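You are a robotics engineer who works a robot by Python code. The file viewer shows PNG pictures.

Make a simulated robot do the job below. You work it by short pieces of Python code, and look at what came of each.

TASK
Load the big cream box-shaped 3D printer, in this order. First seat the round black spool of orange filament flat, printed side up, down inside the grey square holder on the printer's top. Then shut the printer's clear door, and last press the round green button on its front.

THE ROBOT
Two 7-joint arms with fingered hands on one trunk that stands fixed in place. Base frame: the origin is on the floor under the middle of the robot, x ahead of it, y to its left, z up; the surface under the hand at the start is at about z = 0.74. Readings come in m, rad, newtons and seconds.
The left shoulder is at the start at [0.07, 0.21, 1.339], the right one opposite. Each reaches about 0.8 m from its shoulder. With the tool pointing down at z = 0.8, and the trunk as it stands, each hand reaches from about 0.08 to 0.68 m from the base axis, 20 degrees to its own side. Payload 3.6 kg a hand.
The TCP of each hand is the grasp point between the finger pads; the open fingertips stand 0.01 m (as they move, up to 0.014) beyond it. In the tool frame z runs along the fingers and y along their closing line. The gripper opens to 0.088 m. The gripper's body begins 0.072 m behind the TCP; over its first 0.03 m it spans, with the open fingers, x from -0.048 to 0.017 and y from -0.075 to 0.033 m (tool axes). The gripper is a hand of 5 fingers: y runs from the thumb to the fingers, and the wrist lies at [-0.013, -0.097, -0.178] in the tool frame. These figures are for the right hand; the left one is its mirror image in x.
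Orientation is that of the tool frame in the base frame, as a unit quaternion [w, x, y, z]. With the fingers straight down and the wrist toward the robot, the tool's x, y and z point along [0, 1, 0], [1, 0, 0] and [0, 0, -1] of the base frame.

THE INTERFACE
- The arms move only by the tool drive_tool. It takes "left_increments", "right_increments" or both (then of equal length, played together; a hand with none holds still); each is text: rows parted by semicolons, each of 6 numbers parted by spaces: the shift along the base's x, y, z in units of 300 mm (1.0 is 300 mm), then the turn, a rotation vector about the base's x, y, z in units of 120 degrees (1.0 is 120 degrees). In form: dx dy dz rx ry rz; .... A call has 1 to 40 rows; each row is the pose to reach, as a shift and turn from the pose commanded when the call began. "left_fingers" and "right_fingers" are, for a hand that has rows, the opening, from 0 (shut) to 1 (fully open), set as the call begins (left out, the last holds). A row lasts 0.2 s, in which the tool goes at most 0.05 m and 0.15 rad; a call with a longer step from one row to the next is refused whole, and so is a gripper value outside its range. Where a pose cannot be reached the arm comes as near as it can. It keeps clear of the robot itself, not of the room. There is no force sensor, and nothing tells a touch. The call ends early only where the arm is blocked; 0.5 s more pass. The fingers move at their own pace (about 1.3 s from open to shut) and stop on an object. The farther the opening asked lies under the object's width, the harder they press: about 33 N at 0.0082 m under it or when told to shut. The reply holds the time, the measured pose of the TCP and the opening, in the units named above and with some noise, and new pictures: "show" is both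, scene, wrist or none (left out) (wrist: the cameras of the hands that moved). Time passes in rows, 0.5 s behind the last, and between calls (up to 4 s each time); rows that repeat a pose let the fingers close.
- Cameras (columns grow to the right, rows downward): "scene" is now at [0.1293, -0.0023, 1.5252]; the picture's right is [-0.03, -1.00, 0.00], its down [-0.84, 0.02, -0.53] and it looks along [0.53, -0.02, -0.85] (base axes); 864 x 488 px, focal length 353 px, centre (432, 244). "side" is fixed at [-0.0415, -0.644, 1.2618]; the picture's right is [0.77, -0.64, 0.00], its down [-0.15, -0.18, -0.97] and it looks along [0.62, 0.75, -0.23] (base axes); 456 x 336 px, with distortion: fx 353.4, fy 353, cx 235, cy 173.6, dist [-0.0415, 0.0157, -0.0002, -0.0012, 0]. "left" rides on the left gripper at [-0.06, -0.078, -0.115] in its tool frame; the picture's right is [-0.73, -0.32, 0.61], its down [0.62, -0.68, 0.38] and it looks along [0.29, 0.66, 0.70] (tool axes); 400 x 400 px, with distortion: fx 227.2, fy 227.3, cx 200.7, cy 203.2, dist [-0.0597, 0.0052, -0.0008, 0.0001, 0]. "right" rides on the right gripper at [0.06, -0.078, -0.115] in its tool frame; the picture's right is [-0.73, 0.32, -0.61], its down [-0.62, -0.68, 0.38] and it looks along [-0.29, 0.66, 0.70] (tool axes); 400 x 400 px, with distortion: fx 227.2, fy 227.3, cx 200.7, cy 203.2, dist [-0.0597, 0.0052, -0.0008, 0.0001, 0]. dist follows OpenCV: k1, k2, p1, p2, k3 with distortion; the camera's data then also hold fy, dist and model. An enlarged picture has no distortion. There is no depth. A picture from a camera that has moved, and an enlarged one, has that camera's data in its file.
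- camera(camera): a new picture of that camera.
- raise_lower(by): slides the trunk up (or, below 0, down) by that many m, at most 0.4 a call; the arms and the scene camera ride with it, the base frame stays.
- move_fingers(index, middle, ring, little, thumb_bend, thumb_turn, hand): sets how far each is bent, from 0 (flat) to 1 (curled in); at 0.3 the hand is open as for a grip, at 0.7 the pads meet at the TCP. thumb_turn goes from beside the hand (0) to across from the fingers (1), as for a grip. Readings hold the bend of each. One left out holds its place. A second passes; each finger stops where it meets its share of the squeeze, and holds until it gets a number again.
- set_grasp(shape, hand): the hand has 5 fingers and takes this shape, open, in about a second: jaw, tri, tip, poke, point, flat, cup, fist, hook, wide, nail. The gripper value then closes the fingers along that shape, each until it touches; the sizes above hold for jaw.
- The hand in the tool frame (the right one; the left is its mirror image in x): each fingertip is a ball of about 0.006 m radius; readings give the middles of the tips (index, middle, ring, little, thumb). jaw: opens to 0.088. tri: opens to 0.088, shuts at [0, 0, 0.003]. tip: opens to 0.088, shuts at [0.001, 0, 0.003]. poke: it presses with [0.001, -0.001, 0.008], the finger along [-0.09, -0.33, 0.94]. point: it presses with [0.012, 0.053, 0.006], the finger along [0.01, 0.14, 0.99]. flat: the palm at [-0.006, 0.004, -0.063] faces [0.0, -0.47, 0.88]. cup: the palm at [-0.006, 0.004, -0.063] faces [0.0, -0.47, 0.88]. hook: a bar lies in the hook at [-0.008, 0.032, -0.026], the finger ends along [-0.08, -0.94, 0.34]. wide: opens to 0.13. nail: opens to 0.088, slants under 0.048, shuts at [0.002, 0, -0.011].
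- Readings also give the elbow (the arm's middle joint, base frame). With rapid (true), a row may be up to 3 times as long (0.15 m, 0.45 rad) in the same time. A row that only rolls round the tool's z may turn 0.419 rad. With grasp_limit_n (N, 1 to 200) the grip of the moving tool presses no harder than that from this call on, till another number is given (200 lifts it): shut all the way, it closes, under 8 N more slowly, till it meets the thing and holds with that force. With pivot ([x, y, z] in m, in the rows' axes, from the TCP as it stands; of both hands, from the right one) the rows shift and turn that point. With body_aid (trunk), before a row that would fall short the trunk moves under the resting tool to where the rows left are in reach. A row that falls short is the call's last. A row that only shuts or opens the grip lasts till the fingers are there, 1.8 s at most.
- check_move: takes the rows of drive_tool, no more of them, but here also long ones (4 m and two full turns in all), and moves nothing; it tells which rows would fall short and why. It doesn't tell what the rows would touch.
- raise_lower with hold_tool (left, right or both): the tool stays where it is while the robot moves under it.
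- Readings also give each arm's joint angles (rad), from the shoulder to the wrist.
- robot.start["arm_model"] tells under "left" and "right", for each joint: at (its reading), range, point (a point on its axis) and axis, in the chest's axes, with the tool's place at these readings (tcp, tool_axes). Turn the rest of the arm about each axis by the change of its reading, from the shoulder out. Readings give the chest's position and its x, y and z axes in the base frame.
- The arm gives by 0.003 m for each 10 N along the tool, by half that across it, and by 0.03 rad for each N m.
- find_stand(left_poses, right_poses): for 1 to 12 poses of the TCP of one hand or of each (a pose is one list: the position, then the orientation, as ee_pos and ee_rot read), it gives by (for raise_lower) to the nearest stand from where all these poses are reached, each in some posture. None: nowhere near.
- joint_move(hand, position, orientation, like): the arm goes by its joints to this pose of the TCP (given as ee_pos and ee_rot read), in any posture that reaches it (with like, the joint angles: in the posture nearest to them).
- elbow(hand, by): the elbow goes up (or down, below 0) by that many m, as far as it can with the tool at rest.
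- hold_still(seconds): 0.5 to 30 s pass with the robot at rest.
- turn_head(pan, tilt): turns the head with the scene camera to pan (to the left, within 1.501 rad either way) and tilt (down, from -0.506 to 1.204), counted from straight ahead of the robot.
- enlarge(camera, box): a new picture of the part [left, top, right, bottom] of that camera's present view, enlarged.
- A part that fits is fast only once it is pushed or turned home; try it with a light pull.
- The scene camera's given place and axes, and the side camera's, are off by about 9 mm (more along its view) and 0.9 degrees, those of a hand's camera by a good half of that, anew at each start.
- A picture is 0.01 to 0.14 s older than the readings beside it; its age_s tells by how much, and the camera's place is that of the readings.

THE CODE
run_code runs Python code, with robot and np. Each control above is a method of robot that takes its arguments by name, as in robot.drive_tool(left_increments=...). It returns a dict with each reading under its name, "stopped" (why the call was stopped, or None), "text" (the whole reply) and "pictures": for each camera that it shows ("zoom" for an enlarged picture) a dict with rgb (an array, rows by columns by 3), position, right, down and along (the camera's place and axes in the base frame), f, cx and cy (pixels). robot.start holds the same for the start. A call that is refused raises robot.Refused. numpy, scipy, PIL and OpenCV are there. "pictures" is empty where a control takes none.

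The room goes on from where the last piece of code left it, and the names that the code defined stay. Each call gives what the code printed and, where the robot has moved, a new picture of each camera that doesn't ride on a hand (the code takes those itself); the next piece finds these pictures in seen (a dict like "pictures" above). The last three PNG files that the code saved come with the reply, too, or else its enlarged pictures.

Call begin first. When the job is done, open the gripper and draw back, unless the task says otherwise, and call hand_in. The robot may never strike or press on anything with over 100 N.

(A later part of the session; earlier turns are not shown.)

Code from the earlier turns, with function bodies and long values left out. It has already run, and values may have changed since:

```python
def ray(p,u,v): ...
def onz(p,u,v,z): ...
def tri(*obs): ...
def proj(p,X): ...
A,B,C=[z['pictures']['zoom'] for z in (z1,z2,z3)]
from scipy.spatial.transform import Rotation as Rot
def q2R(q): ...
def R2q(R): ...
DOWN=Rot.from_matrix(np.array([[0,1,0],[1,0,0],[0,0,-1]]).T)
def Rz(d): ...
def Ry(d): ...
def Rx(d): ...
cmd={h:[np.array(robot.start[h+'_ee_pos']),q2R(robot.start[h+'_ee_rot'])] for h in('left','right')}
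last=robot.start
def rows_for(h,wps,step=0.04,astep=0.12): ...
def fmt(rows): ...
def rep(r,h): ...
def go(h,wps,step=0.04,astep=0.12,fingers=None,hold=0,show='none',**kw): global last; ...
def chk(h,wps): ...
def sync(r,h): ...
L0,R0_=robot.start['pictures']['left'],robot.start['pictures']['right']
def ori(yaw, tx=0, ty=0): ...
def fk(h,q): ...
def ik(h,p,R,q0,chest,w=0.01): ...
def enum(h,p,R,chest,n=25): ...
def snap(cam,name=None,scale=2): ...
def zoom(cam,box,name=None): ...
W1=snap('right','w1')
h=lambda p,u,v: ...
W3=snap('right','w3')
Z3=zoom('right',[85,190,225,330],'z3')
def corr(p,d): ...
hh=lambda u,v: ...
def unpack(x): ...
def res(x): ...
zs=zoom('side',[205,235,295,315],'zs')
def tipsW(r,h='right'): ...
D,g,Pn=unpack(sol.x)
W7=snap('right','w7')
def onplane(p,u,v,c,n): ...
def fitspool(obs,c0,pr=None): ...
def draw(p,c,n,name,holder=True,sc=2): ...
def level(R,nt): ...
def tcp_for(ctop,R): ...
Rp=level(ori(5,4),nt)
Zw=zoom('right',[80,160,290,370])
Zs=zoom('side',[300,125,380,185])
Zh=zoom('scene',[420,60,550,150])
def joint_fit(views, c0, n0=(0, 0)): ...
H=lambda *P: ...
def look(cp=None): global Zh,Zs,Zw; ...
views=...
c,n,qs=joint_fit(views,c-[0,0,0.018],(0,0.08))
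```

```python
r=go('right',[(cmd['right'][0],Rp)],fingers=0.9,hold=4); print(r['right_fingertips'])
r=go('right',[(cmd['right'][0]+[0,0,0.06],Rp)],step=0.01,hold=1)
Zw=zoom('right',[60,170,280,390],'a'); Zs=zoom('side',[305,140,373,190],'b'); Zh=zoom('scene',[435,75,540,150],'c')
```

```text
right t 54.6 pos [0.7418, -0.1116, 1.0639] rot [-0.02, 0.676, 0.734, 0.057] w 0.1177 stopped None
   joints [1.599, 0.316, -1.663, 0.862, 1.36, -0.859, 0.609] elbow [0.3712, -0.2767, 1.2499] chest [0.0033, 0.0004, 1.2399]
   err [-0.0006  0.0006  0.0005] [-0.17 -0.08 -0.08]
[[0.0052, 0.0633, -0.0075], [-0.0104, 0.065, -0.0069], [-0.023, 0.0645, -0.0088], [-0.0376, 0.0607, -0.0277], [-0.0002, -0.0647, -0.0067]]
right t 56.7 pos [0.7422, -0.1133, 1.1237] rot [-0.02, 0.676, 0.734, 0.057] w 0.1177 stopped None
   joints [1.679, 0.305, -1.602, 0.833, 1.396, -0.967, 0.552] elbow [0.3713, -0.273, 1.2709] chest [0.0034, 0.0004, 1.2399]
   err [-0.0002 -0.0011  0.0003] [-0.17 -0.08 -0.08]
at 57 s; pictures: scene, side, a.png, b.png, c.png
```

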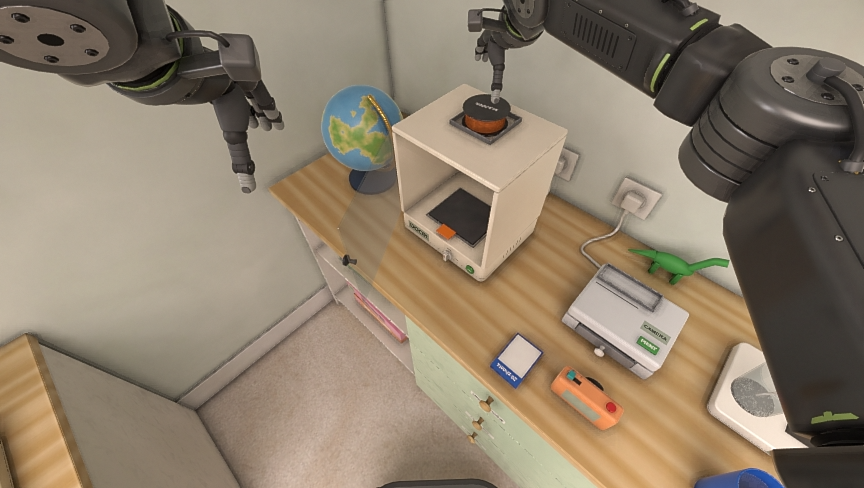

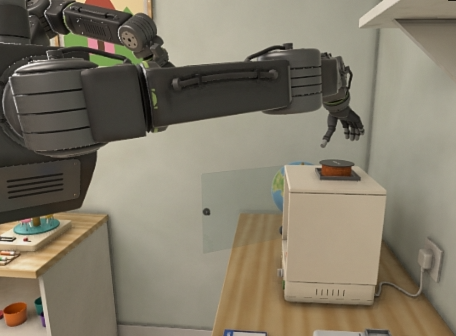

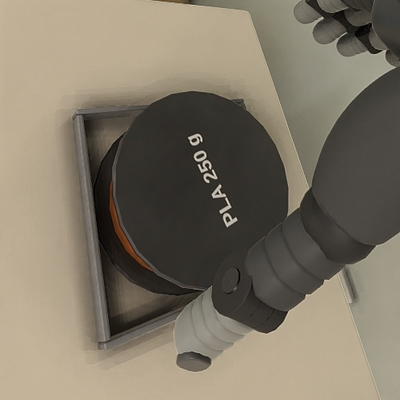

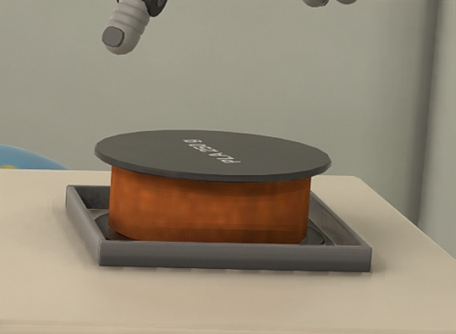

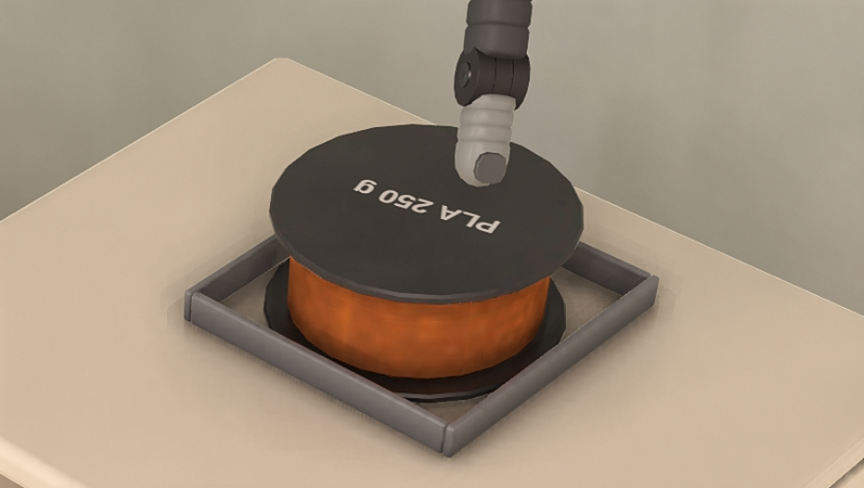

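```python
r=go('right',[([0.60,-0.15,1.15],ori(10,6)),([0.44,-0.24,1.10],ori(25,8)),([0.38,-0.26,0.98],ori(30,8))],hold=1)
r=robot.set_grasp(shape='poke',hand='left'); print(r['left_fingertips'],r['left_bend'],r['left_grip_width'])
zoom('scene',[150,20,350,220],'a')
r=robot.set_grasp(shape='point',hand='left'); print(r['left_fingertips'],r['left_bend'],r['left_grip_width'])
zoom('scene',[150,20,350,220],'b')
Zd=zoom('scene',[320,100,520,300],'c')
```

```text
right t 61.0 pos [0.382, -0.2599, 0.9797] rot [0.035, 0.498, 0.864, 0.062] w 0.1177 stopped None
   joints [1.518, 1.648, -1.929, 2.436, 0.853, -0.578, 0.56] elbow [0.0736, -0.5164, 1.2308] chest [0.0021, -0.0008, 1.2393]
   err [ 0.002   0.0001 -0.0003] [ 0.15 -0.11  0.09]
[[-0.0019, 0.0052, 0.0038], [0.008, -0.0036, -0.0372], [0.0206, -0.006, -0.0422], [0.0319, -0.0069, -0.0469], [-0.0095, 0.0002, -0.0327]] [0.68, 0.91, 0.92, 0.92, 1.0, 0.95] 0.0
[[-0.0121, 0.0545, -0.0014], [0.009, -0.0057, -0.0459], [0.0209, -0.0094, -0.0468], [0.0318, -0.0095, -0.0517], [-0.0167, 0.028, -0.0224]] [0.27, 0.98, 0.96, 0.96, 1.0, 0.56] 0.0
at 64 s; pictures: scene, side, a.png, b.png, c.png
```

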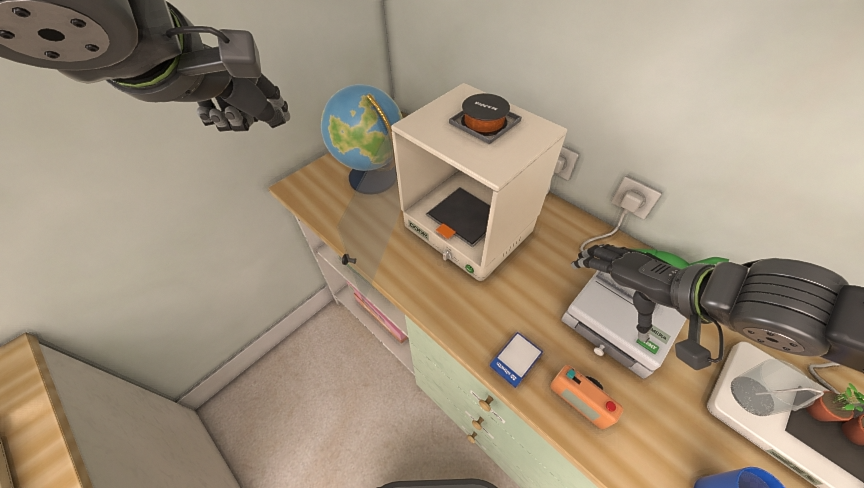

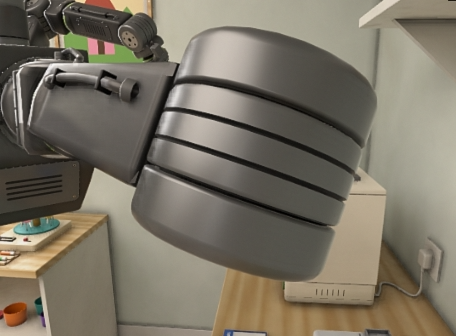

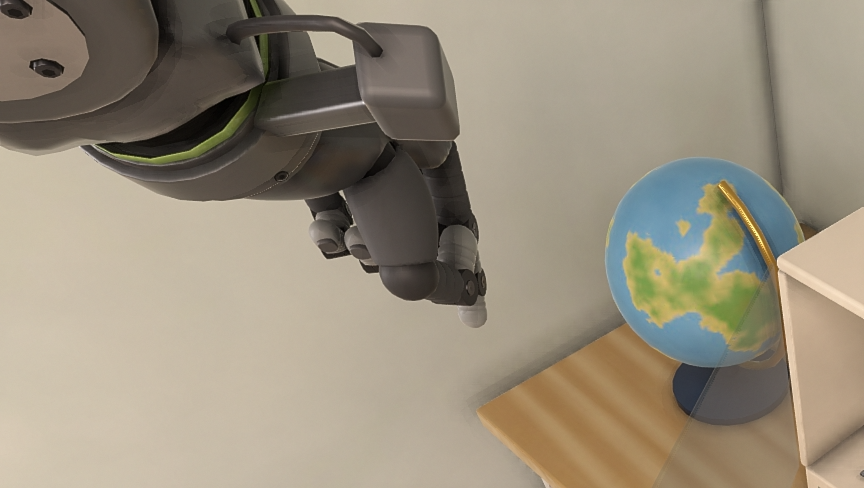

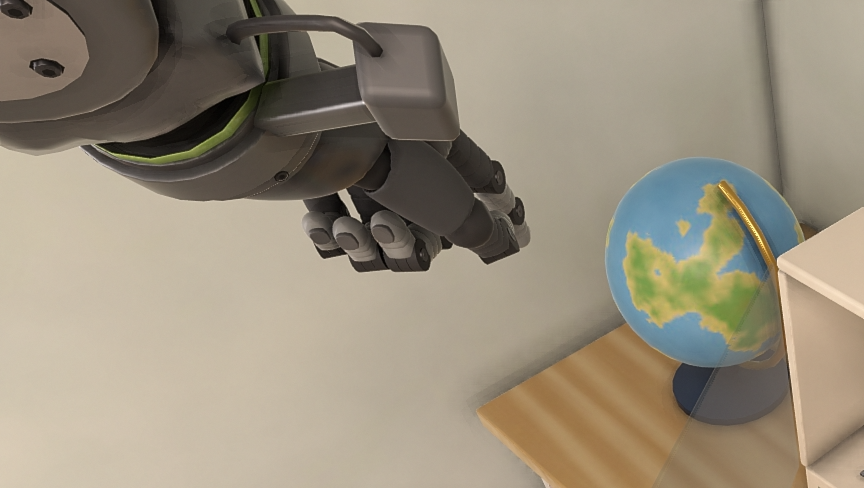

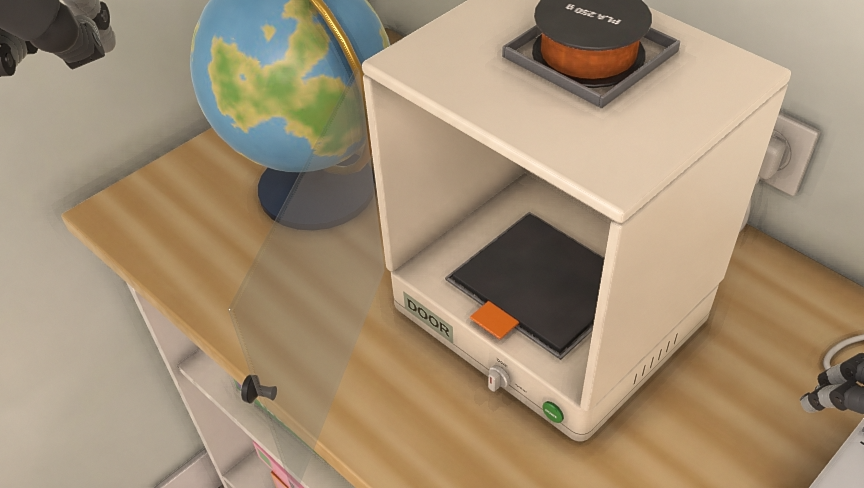

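```python
r=go('right',[([0.48,-0.25,1.16],ori(25,8))],hold=1)
sc_=corr(Zd,D['scene']); sB=corr(B,D['side']); sA=corr(A,D['scene']); w3=corr(W3,D['right'])
print('hinge top',onz(sc_,362,72,1.039),tri((sc_,362,72),(w3,*hh(757,166)),(sB,204,31)))
print('door end',onz(sc_,230,310,1.039),Pn['dtop'],Pn['dbot'])
print('knob',tri((sc_,250,389),(sB,54,120),(w3,*hh(354,56))),'inner',tri((sc_,274,394),(w3,*hh(358,76))))
print('btn',Pn['btn'],tri((sc_,551,413),(corr(W7,D['right']),*hh(603,606)),(corr(Z3,D['right']),342,246),(corr(zs,D['side']),365,208)))
print('FR',tri((sc_,619,220),(sB,215,80),(corr(W1,D['right']),*hh(46,752))))
print('globe',tri((sA,274,102),(corr(L0,D['left']),*hh(461,310)),(corr(R0_,D['right']),*hh(182,126))))
def oriL(yaw,tx,ty): return Rz(yaw)*DOWN*Rx(-tx)*Ry(-ty)
def aim(fdir_tool,heading,pitch,roll):
    # finger direction at heading, pitched down; roll 0 = tool y up, + = turns about the finger
    f=np.array(fdir_tool,float); f/=np.linalg.norm(f); y=np.array([0,1,0.]); y=y-f*(y@f); y/=np.linalg.norm(y)
    T=np.array([f,y,np.cross(f,y)]).T
    F=Rz(heading).apply(Ry(pitch).apply([1,0,0])); U=Rz(heading).apply(Ry(pitch).apply([0,0,1]))
    U=Rot.from_rotvec(F*np.radians(roll)).apply(U)
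    return Rot.from_matrix(np.array([F,U,np.cross(F,U)]).T@T.T)
PK=np.array([0.09,-0.33,0.94]); PT=np.array([-0.01,0.14,0.99])
body={'wrist':[0.013,-0.097,-0.178],'cam':[-0.06,-0.078,-0.115],'lit_pip':[0.04,0.02,-0.03],'lit_dip':[0.035,-0.005,-0.03],'mid_pip':[0.008,0.015,-0.015],'palm':[0.048,-0.044,-0.09],'thumbj':[-0.005,-0.035,-0.03],'idx_pip':[-0.008,0.025,-0.025]}
for nm,fd,tip in(('poke',PK,[-0.001,0.001,0.003]),('point',PT,[-0.012,0.053,0.0])):
  for pitch,roll in((35,0),(45,0),(35,-45),(45,-45),(30,-80),(40,-80)):
    R=aim(fd,-45,pitch,roll); print(nm,pitch,roll,{k:tuple((Rz(45).apply(R.apply(np.array(v)-tip))[[0,2]]*1000).round().astype(int).tolist()) for k,v in body.items()})
```

```text
right t 66.2 pos [0.4788, -0.2506, 1.1602] rot [0.034, 0.536, 0.841, 0.059] w 0.1177 stopped None
   joints [1.869, 1.361, -1.613, 2.171, 1.45, -1.018, 0.454] elbow [0.1592, -0.5035, 1.2703] chest [0.0027, 0.0002, 1.2429]
   err [-0.0012 -0.0006  0.0002] [0.23 0.32 0.  ]
hinge top [0.73259627 0.06348185 1.039     ] (array([0.7366, 0.0639, 1.0371]), [0.0007, 0.0012, 0.0013])
door end [0.48623749 0.13397769 1.039     ] [0.48660701 0.13403262 1.0383668 ] [0.48694818 0.13267898 0.80529734]
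knob (array([0.5114, 0.1501, 0.9199]), [0.0003, 0.002, 0.002]) inner (array([0.5059, 0.1312, 0.9214]), [0.001, 0.001])
btn [ 0.58211053 -0.09123271  0.76703673] (array([ 0.5811, -0.0917,  0.7686]), [0.0014, 0.0013, 0.0004, 0.0006])
FR (array([ 0.5608, -0.1191,  1.0319]), [0.0011, 0.0015, 0.0012])
globe (array([0.8879, 0.1482, 0.9519]), [0.0039, 0.0024, 0.0029])
poke 35 0 {'wrist': (-199, -46), 'cam': (-140, -43), 'lit_pip': (-23, 26), 'lit_dip': (-30, 2), 'mid_pip': (-13, 18), 'palm': (-97, -19), 'thumbj': (-42, -26), 'idx_pip': (-21, 31)}
poke 45 0 {'wrist': (-204, -11), 'cam': (-145, -18), 'lit_pip': (-18, 30), 'lit_dip': (-29, 7), 'mid_pip': (-9, 20), 'palm': (-99, -2), 'thumbj': (-46, -18), 'idx_pip': (-15, 34)}
poke 35 -45 {'wrist': (-186, -28), 'cam': (-101, 12), 'lit_pip': (-42, -1), 'lit_dip': (-43, -17), 'mid_pip': (-18, 10), 'palm': (-108, -36), 'thumbj': (-34, -14), 'idx_pip': (-21, 30)}
poke 45 -45 {'wrist': (-188, 5), 'cam': (-98, 30), 'lit_pip': (-42, 6), 'lit_dip': (-45, -9), 'mid_pip': (-16, 13), 'palm': (-113, -16), 'thumbj': (-36, -8), 'idx_pip': (-16, 33)}
poke 30 -80 {'wrist': (-147, 19), 'cam': (-65, 68), 'lit_pip': (-50, -19), 'lit_dip': (-43, -23), 'mid_pip': (-23, 2), 'palm': (-94, -26), 'thumbj': (-20, 4), 'idx_pip': (-27, 23)}
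poke 40 -80 {'wrist': (-141, 44), 'cam': (-52, 78), 'lit_pip': (-53, -10), 'lit_dip': (-46, -15), 'mid_pip': (-22, 6), 'palm': (-97, -9), 'thumbj': (-19, 7), 'idx_pip': (-23, 27)}
point 35 0 {'wrist': (-233, 12), 'cam': (-173, -18), 'lit_pip': (-45, -3), 'lit_dip': (-62, -22), 'mid_pip': (-37, -17), 'palm': (-132, -9), 'thumbj': (-82, -44), 'idx_pip': (-37, -3)}
point 45 0 {'wrist': (-227, 52), 'cam': (-174, 13), 'lit_pip': (-45, 5), 'lit_dip': (-65, -11), 'mid_pip': (-40, -11), 'palm': (-132, 14), 'thumbj': (-88, -29), 'idx_pip': (-37, 3)}
point 35 -45 {'wrist': (-221, 28), 'cam': (-134, 38), 'lit_pip': (-61, -26), 'lit_dip': (-72, -36), 'mid_pip': (-39, -20), 'palm': (-142, -23), 'thumbj': (-71, -28), 'idx_pip': (-35, 0)}
point 45 -45 {'wrist': (-213, 66), 'cam': (-125, 61), 'lit_pip': (-65, -15), 'lit_dip': (-77, -23), 'mid_pip': (-42, -13), 'palm': (-144, 2), 'thumbj': (-75, -15), 'idx_pip': (-34, 6)}
point 30 -80 {'wrist': (-193, 60), 'cam': (-100, 91), 'lit_pip': (-58, -31), 'lit_dip': (-61, -29), 'mid_pip': (-30, -12), 'palm': (-126, -11), 'thumbj': (-47, 3), 'idx_pip': (-29, 8)}
point 40 -80 {'wrist': (-180, 93), 'cam': (-82, 107), 'lit_pip': (-63, -20), 'lit_dip': (-65, -18), 'mid_pip': (-32, -7), 'palm': (-126, 11), 'thumbj': (-46, 11), 'idx_pip': (-27, 12)}
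at 66 s; pictures: scene, side
```

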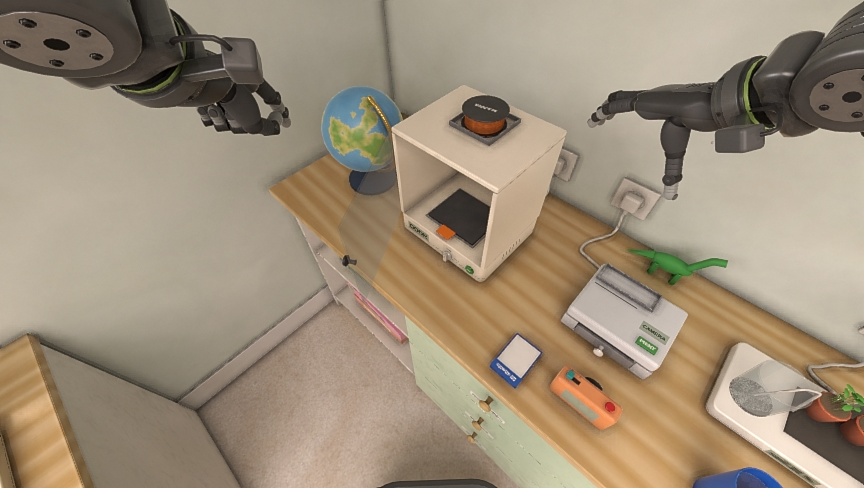

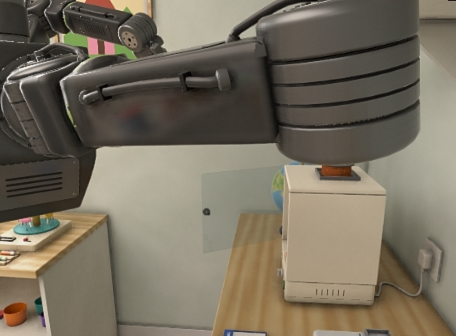

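```python
HG=np.array([0.7355,0.064]); a0=np.degrees(np.arctan2(0.1335-HG[1],0.4867-HG[0])); print(a0)
TIPP=np.array([-0.012,0.0535,0.0])  # centre of the index tip ball, left hand, shape point
def doorpose(a,gap=0,rr=0.205,z=0.965):
    d=np.array([np.cos(np.radians(a)),np.sin(np.radians(a))]); nout=np.array([d[1],-d[0]])
    X=np.r_[HG+d*rr+nout*(0.008+gap),z]
    R=aim(PT,-45-(225-a)*0.67,25,-30)
    return X-R.apply(TIPP),R
BT=np.array([0.5815,-0.0915,0.768]); NF=np.array([-1,1,0])/2**.5
Rb=aim(PT,-45,45,-55)
def btnpose(gap,R=None):
    R=Rb if R is None else R
    return BT+NF*(0.006+gap)-R.apply(TIPP),R
ch=np.array([0.002,0,1.24])
for nm,(P,R) in (('open',doorpose(a0,0.04)),('shut',doorpose(225)),('btn',btnpose(0))):
    print(nm,P.round(3)); enum('left',P,R,ch,14)
print(robot.find_stand(left_poses=[list(map(float,btnpose(-0.005)[0]))+R2q(Rb)])['text'])
```

```text
164.39278115283196
open [0.533 0.193 0.921]
[ 0.41  0.41 -0.04  1.04 -1.16  1.41  1.94] [0.21 0.33 0.99] 0.0
[ 0.44  0.53 -0.28  1.04  2.23 -1.3  -1.27] [0.21 0.36 1.01] 0.12
[ 0.79  0.82 -1.24  1.04 -0.05  1.1   1.48] [0.24 0.42 1.09] 0.31
[ 0.99  0.84 -1.65  1.04 -2.86 -1.12 -1.83] [0.26 0.42 1.12] 0.0
[ 1.04  0.84 -1.74  1.04 -2.8  -1.13 -1.86] [0.26 0.42 1.12] 0.07
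[ 1.11  0.82 -1.88  1.04 -2.69 -1.15 -1.91] [0.27 0.42 1.13] 0.18
[ 1.3   0.75 -2.3   1.04 -2.36 -1.25 -2.05] [0.3  0.4  1.16] 0.17
[ 1.4   0.66 -2.57  1.04  1.01  1.34  1.01] [0.31 0.39 1.17] 0.0
shut [ 0.553 -0.066  0.921]
[ 0.13 -0.   -0.5   1.56 -2.75  0.1  -3.  ] [0.14 0.2  0.94] 0.0
[ 0.13 -0.   -0.5   1.56 -2.75  0.1  -3.  ] [0.14 0.2  0.94] 0.0
[ 0.13 -0.   -0.5   1.56 -2.76  0.1  -2.99] [0.14 0.2  0.94] 0.01
[ 0.14  0.01 -0.51  1.56 -2.86  0.1  -2.88] [0.14 0.2  0.94] 0.0
[ 0.17  0.06 -0.58  1.56  2.81  0.1  -2.2 ] [0.15 0.21 0.94] 0.05
[ 0.26  0.18 -0.74  1.56 -0.99 -0.2   1.76] [0.17 0.24 0.95] 0.58
[ 0.31  0.23 -0.84  1.56 -1.09 -0.27  1.93] [0.18 0.26 0.96] 0.63
[ 1.13  0.36 -1.99  1.56  2.26  1.01 -0.45] [0.33 0.29 1.1 ] 0.41
btn [ 0.528 -0.089  0.745]
[ 0.18 -0.14 -0.59  1.08 -0.96 -0.32  1.72] [0.15 0.15 0.95] 0.26
[ 0.27 -0.03 -0.84  1.08 -0.93 -0.44  1.96] [0.17 0.18 0.95] 0.37
[ 0.09 -0.34 -0.23  1.08  2.51  0.14 -2.13] [0.12 0.1  0.96] 0.06
[ 0.7   0.11 -1.66  1.08  2.52  0.79 -0.59] [0.27 0.22 1.  ] 0.34
by: -0.1
at 66 s; pictures: scene, side
```

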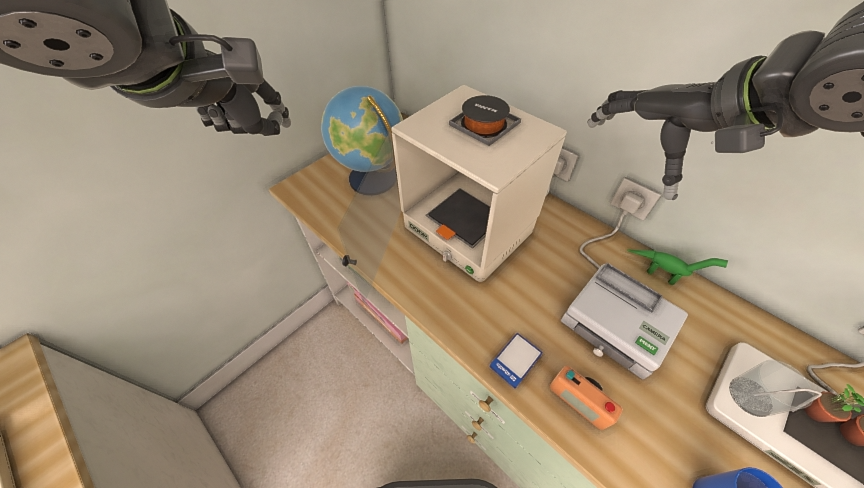

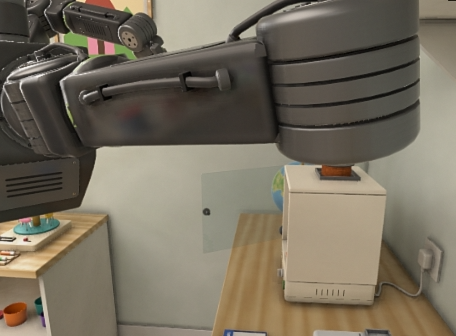

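```python
def doorpose(a,gap=0,rr=0.205,z=0.975):
    d=np.array([np.cos(np.radians(a)),np.sin(np.radians(a))]); nout=np.array([d[1],-d[0]])
    X=np.r_[HG+d*rr+nout*(0.008+gap),z]
    R=aim(PT,-45-(225-a)*0.6,42,-15)
    return X-R.apply(TIPP),R
qn=np.array(last['left_joint angles']); print(qn)
P,R=doorpose(a0,0.06); P=P+[-0.03,0,0.16]
enum('left',P,R,ch,14)
qg,e,el=ik('left',P,R,np.array([1.5,1.0,-1.7,1.5,1.0,0.3,0.8]),ch); print('goal',qg.round(2),e,el.round(2),P)
for s in np.linspace(0,1,9):
    p,Rr,pts=fk('left',qn+(qg-qn)*s); print('  ',(p+ch).round(2),(pts[5]+ch).round(2),(pts[3]+ch).round(2))
q=qg
for PP,RR in [doorpose(a0,0.06)]+[doorpose(a) for a in np.linspace(a0,225,9)]:
    q,e,el=ik('left',PP,RR,q,ch); print(q.round(2),round(e,4),el.round(2))
```

```text
[-0.424  2.344  0.815  2.234  1.625 -1.066  1.292]
[ 0.56  0.83 -0.21  1.57 -1.08  1.27  2.28] [0.21 0.43 1.08] 0.14
[ 0.59  0.91 -0.32  1.57  2.15 -1.2  -0.9 ] [0.2  0.45 1.09] 0.21
[ 0.99  1.17 -1.02  1.57 -0.52  0.97  1.96] [0.2  0.48 1.18] 0.45
[-1.15  2.03  0.77  1.57  0.21  0.9   1.43] [0.22 0.48 1.28] 0.0
[ 2.05  1.08 -2.46  1.57 -2.86 -0.91 -1.76] [0.22 0.47 1.29] 0.0
[ 2.05  1.08 -2.46  1.57 -2.86 -0.91 -1.76] [0.22 0.47 1.29] 0.0
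[ 2.05  1.08 -2.46  1.57 -2.86 -0.91 -1.76] [0.22 0.47 1.29] 0.0
[ 2.1   1.05 -2.55  1.57 -2.78 -0.92 -1.82] [0.23 0.47 1.3 ] 0.01
[ 2.11  1.04 -2.57  1.57  0.37  0.92  1.31] [0.23 0.47 1.31] 0.0
goal [ 1.95  1.13 -2.31  1.57  0.17  0.89  1.46] 0.00012139705474314544 [0.22 0.48 1.28] [0.5179614  0.22581393 1.09977159]
   [0.44 0.16 1.21] [0.34 0.18 1.39] [0.18 0.42 1.44]
   [0.5  0.26 1.26] [0.35 0.28 1.4 ] [0.12 0.45 1.42]
   [0.52 0.35 1.29] [0.35 0.38 1.39] [0.07 0.48 1.38]
   [0.53 0.41 1.28] [0.34 0.45 1.34] [0.05 0.51 1.33]
   [0.55 0.42 1.24] [0.35 0.48 1.28] [0.06 0.52 1.28]
   [0.56 0.38 1.21] [0.38 0.48 1.22] [0.1  0.52 1.24]
   [0.57 0.31 1.17] [0.42 0.45 1.18] [0.14 0.51 1.23]
   [0.55 0.24 1.14] [0.46 0.42 1.16] [0.18 0.5  1.24]
   [0.52 0.23 1.1 ] [0.48 0.41 1.17] [0.22 0.48 1.28]
[ 1.42  0.87 -2.18  1.13  0.37  1.04  1.11] 0.0001 [0.28 0.43 1.19]
[ 1.44  0.88 -2.15  1.35  0.4   0.84  1.05] 0.0 [0.28 0.43 1.2 ]
[ 1.41  0.92 -2.09  1.51  0.47  0.64  0.97] 0.0 [0.27 0.44 1.19]
[ 1.32  0.94 -1.98  1.64  0.56  0.45  0.85] 0.0 [0.26 0.44 1.18]
[ 1.16  0.94 -1.77  1.73  0.66  0.26  0.7 ] 0.0001 [0.25 0.44 1.15]
[ 0.89  0.89 -1.43  1.79  0.64  0.04  0.61] 0.0001 [0.24 0.43 1.11]
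[ 0.68  0.77 -1.16  1.82  0.49 -0.15  0.63] 0.0001 [0.23 0.41 1.06]
[ 0.56  0.64 -1.01  1.82  0.35 -0.3   0.66] 0.0001 [0.22 0.37 1.03]
[ 0.49  0.49 -0.93  1.79  0.21 -0.41  0.69] 0.0 [0.22 0.34 1.  ]
[ 0.46  0.35 -0.87  1.73  0.07 -0.49  0.71] 0.0 [0.22 0.3  0.98]
at 66 s; pictures: none, as the robot has not moved
```

```python
try:
    r=robot.joint_move(hand='left',position=[float(x) for x in P],orientation=R2q(R),like=[1.6,1.2,-1.85,1.57,0.0,0.88,1.6]); rep(r,'left'); cmd['left']=[np.array(P),R]; last=r
    chk('left',[doorpose(a0,0.06)]+[doorpose(a) for a in np.linspace(a0,225,9)])
except robot.Refused as e: print('refused',e)
```

```text
left t 70.1 pos [0.5195, 0.226, 1.0981] rot [0.342, 0.921, 0.185, -0.03] w 0.0807 stopped None
   joints [1.637, 1.203, -1.881, 1.58, -0.086, 0.887, 1.632] elbow [0.2051, 0.49, 1.2439] chest [0.0044, 0.0004, 1.2441]
every row is in reach
left fingertips at the last pose, as now bent (base frame): [[0.585, -0.075, 0.975], [0.533, -0.016, 0.971], [0.537, -0.002, 0.971], [0.541, 0.007, 0.972], [0.554, -0.057, 0.976]]
at 70 s; pictures: scene, side
```

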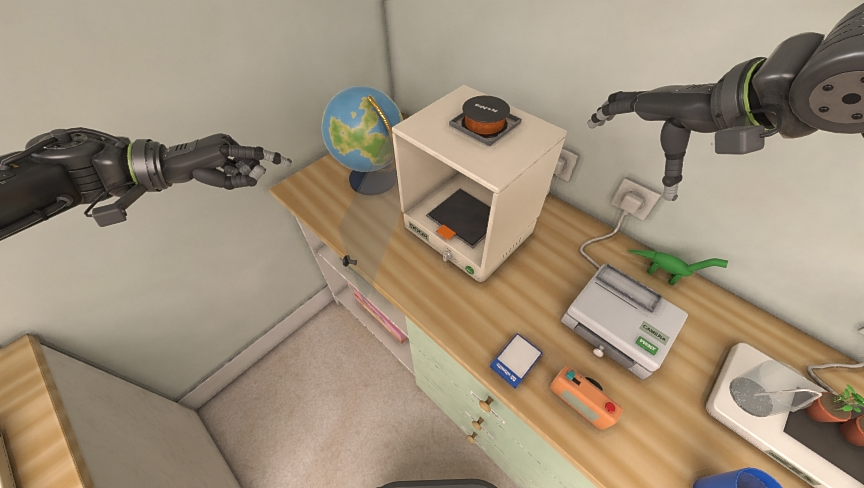

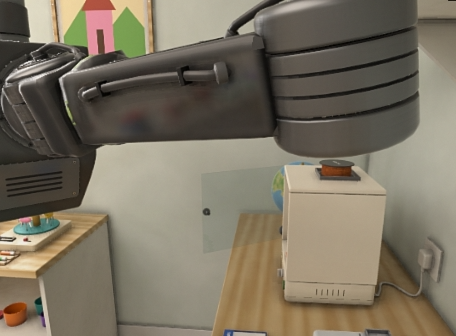

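```python
r=go('left',[doorpose(a0,0.06),doorpose(a0,0.015)],step=0.025,hold=1)
La=snap('left','a')
r=go('left',[doorpose(a) for a in np.linspace(a0,185,8)],step=0.008,hold=1)
Lb=snap('left','b'); Zd2=zoom('scene',[290,100,520,300],'c')
```

```text
left t 73.2 pos [0.5346, 0.1807, 0.9399] rot [0.342, 0.921, 0.185, -0.03] w 0.0807 stopped None
   joints [1.272, 0.941, -1.871, 1.325, 0.14, 0.843, 1.208] elbow [0.2632, 0.4417, 1.172] chest [0.0027, 0.0006, 1.2397]
   err [-0.0013 -0.0018  0.0001] [-0.03 -0.19 -0.15]
left t 76.9 pos [0.5128, 0.0929, 0.9397] rot [0.341, 0.895, 0.286, 0.005] w 0.0807 stopped None
   joints [1.072, 0.965, -1.641, 1.726, 0.302, 0.265, 1.009] elbow [0.242, 0.4457, 1.1453] chest [0.0023, 0.0004, 1.2397]
   err [-0.0008  0.0004 -0.0001] [0.14 0.2  0.09]
at 77 s; pictures: scene, side, a.png, b.png, c.png
```

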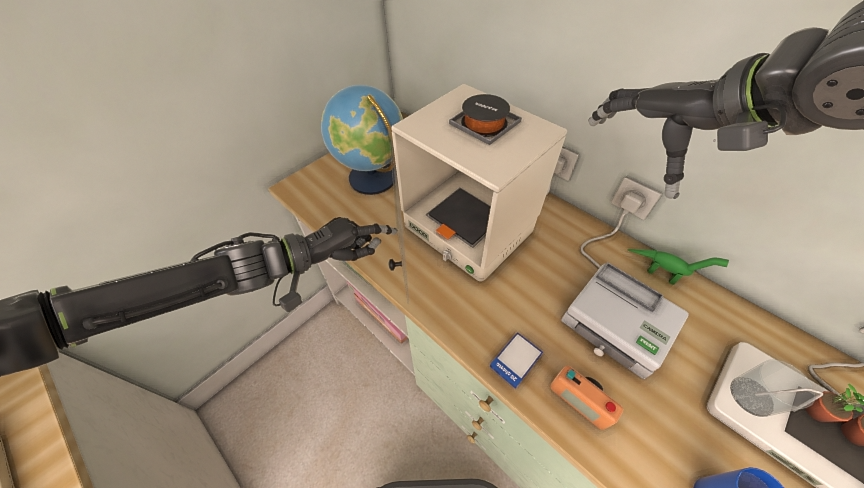

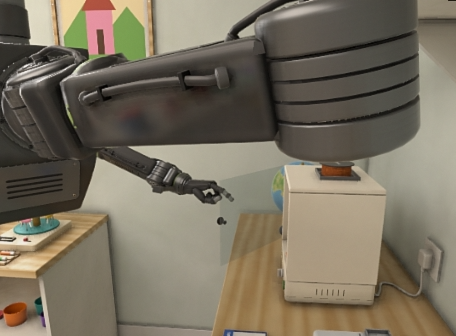

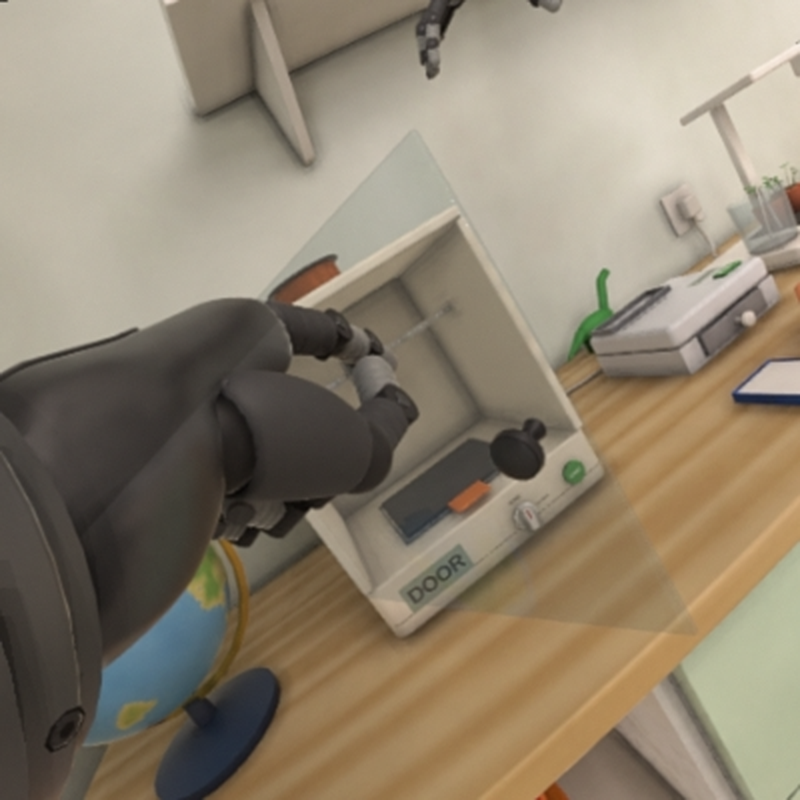

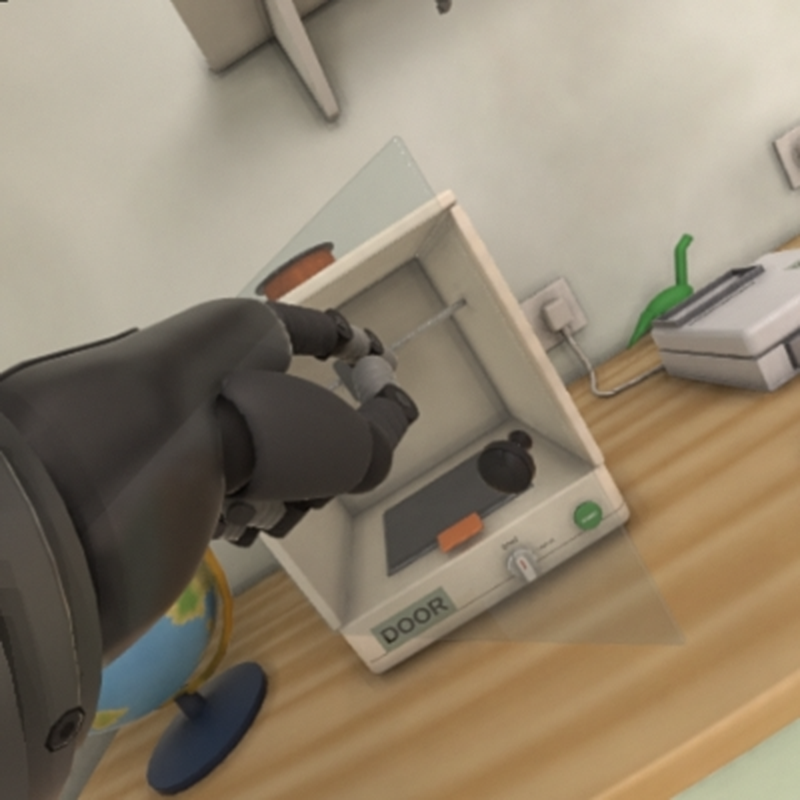

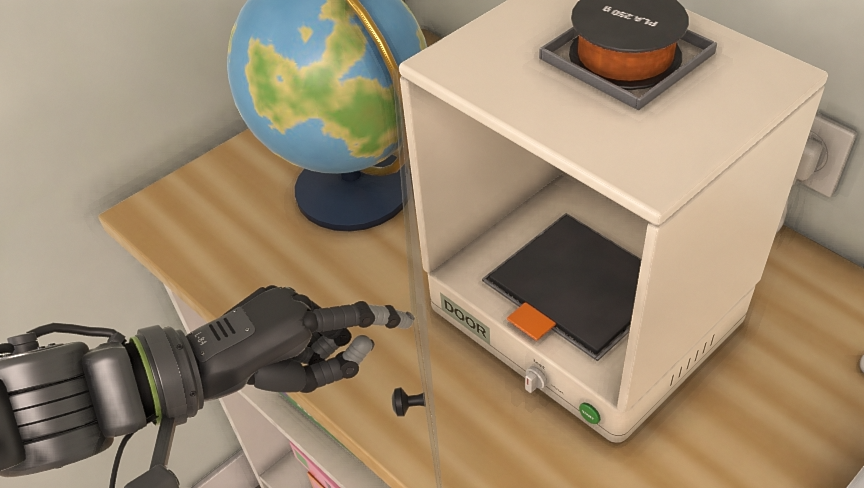

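```python
r=go('left',[doorpose(a) for a in np.linspace(187,222,19)],step=0.009,hold=1)
Lb=snap('left','a'); Zs=zoom('side',[245,160,335,310],'b'); Zd2=zoom('scene',[370,110,550,290],'c'); print(tipsW(r,'left').round(4))
```

```text
left t 81.3 pos [0.5468, -0.0378, 0.9392] rot [0.333, 0.825, 0.451, 0.07] w 0.0807 stopped None
   joints [0.518, 0.447, -0.953, 1.772, 0.068, -0.464, 0.815] elbow [0.2258, 0.3209, 0.9989] chest [0.0018, -0.0014, 1.2387]
   err [-0.0007  0.0003 -0.0006] [ 0.18  0.27 -0.2 ]
[[ 0.5774 -0.0674  0.974 ]
 [ 0.5274 -0.0063  0.9707]
 [ 0.5313  0.0076  0.971 ]
 [ 0.5364  0.0173  0.9718]
 [ 0.5474 -0.0488  0.9758]]
at 81 s; pictures: scene, side, a.png, b.png, c.png
```

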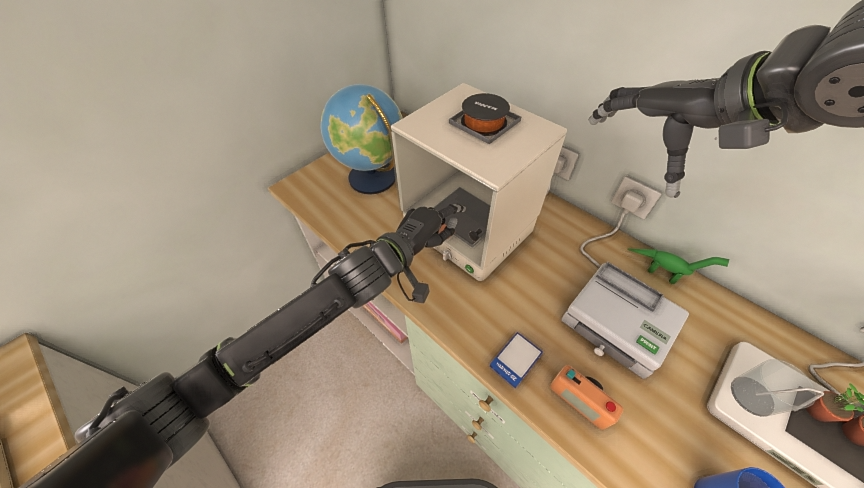

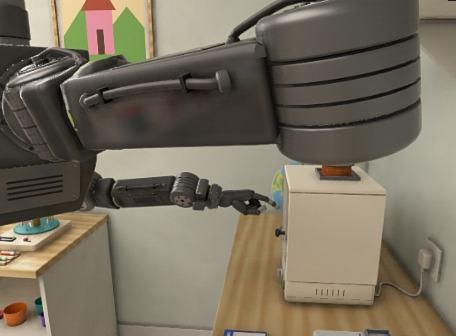

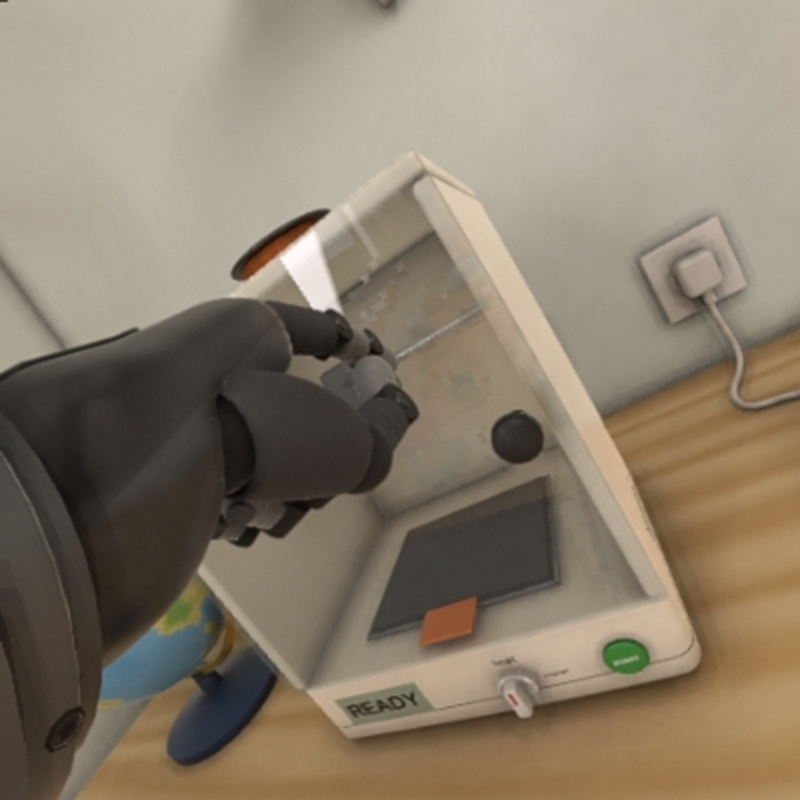

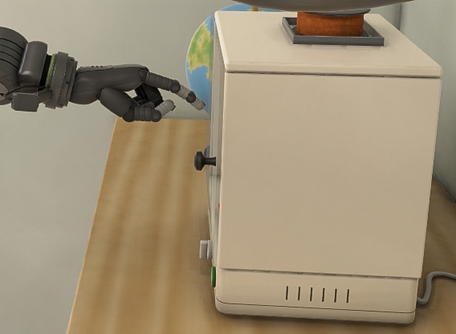

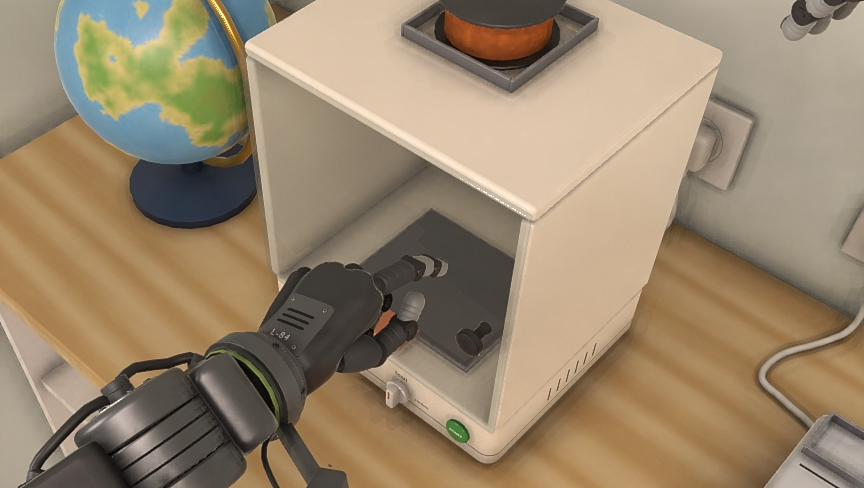

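```python
Zs0=zoom('side',[265,180,325,240],'a')
r=go('left',[doorpose(225,0.0)],step=0.003,hold=2); print(tipsW(r,'left')[0].round(4),r['left_bend'])
Zs1=zoom('side',[265,180,325,240],'b')
r=go('left',[doorpose(225,0.06)],step=0.015,hold=2)
Zs2=zoom('side',[265,180,325,240],'c')
for Z in (Zs0,Zs1,Zs2):
    gimg=Z['rgb'].astype(float).mean(2); print(np.where(gimg[270:320,:200].min(0)<50)[0][[0,-1]])
chk('left',[btnpose(0.07),btnpose(0.0),btnpose(-0.008)])
```

```text
left t 83.3 pos [0.5542, -0.0463, 0.9399] rot [0.335, 0.816, 0.466, 0.074] w 0.0807 stopped None
   joints [0.499, 0.389, -0.923, 1.744, 0.017, -0.494, 0.822] elbow [0.2247, 0.306, 0.9942] chest [0.0018, -0.0015, 1.2387]
   err [0.0005 0.0008 0.0001] [-0.28  0.28  0.01]
[ 0.5859 -0.0746  0.9749] [0.29, 1.0, 1.0, 1.0, 0.98, 0.87]
left t 84.7 pos [0.5105, -0.0058, 0.9414] rot [0.335, 0.816, 0.466, 0.074] w 0.0807 stopped None
   joints [0.379, 0.552, -0.89, 1.953, -0.019, -0.508, 0.874] elbow [0.1916, 0.3525, 0.9938] chest [0.0036, -0.0022, 1.2397]
   err [-0.0008 -0.0011  0.0016] [-0.28  0.28  0.01]
[120 171]
[121 171]
[121 171]
every row is in reach
left fingertips at the last pose, as now bent (base frame): [[0.583, -0.093, 0.768], [0.51, -0.064, 0.775], [0.506, -0.051, 0.771], [0.505, -0.042, 0.768], [0.549, -0.089, 0.779]]
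at 85 s; pictures: scene, side, a.png, b.png, c.png
```

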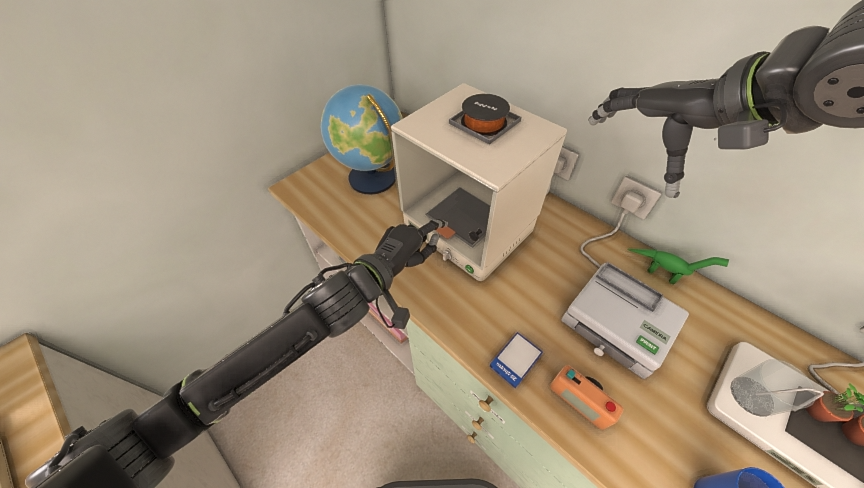

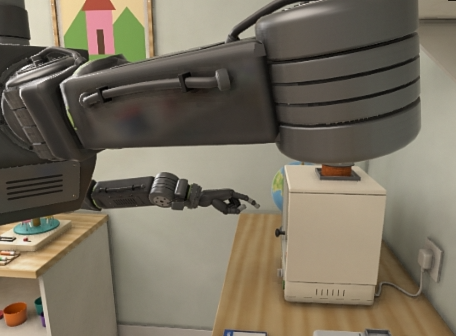

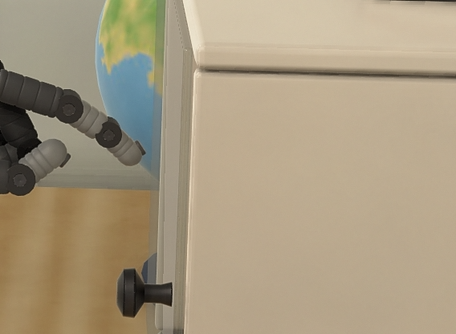

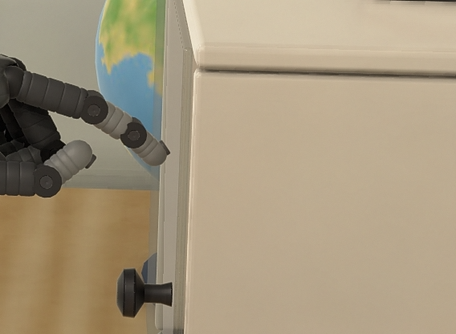

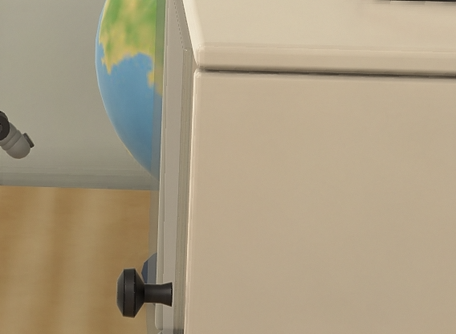

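```python
Rb=aim(PT,-45,50,-60)
P1,_=btnpose(0.06)
print({k:tuple((Rz(45).apply(Rb.apply(np.array(v)-TIPP))*1000).round().astype(int).tolist()) for k,v in body.items()})
chk('left',[(P1+[0,0,0.10],Rb),btnpose(0.06),btnpose(0.0),btnpose(-0.012)])
r=go('left',[(P1+[0,0,0.11],Rb),(btnpose(0.04)[0]+[0,0,0.03],Rb)],step=0.02,astep=0.09,hold=2); print(tipsW(r,'left').round(4))
Zs=zoom('side',[195,225,305,315],'a'); Lb=snap('left','b'); Zd2=zoom('scene',[390,210,520,320],'c')
```

```text
{'wrist': (-190, -96, 99), 'cam': (-96, -123, 92), 'lit_pip': (-68, 1, -11), 'lit_dip': (-76, -23, -14), 'mid_pip': (-40, -21, -7), 'palm': (-138, -43, 19), 'thumbj': (-63, -69, 2), 'idx_pip': (-30, -20, 12)}
every row is in reach
left fingertips at the last pose, as now bent (base frame): [[0.585, -0.096, 0.768], [0.512, -0.072, 0.783], [0.507, -0.059, 0.78], [0.505, -0.05, 0.777], [0.553, -0.095, 0.782]]
left t 88.1 pos [0.4978, -0.0643, 0.7803] rot [0.295, 0.596, 0.741, -0.093] w 0.0807 stopped None
   joints [0.157, 0.07, -0.805, 1.47, -0.555, -0.698, 1.571] elbow [0.1401, 0.2107, 0.9385] chest [0.0022, -0.002, 1.2404]
   err [ 0.0004 -0.0006  0.0002] [ 0.05 -0.16 -0.13]
[[ 0.5497 -0.0598  0.798 ]
 [ 0.4757 -0.0362  0.8132]
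 [ 0.4704 -0.0232  0.8099]
 [ 0.4685 -0.0128  0.8068]
 [ 0.5174 -0.0585  0.8125]]
at 88 s; pictures: scene, side, a.png, b.png, c.png
```

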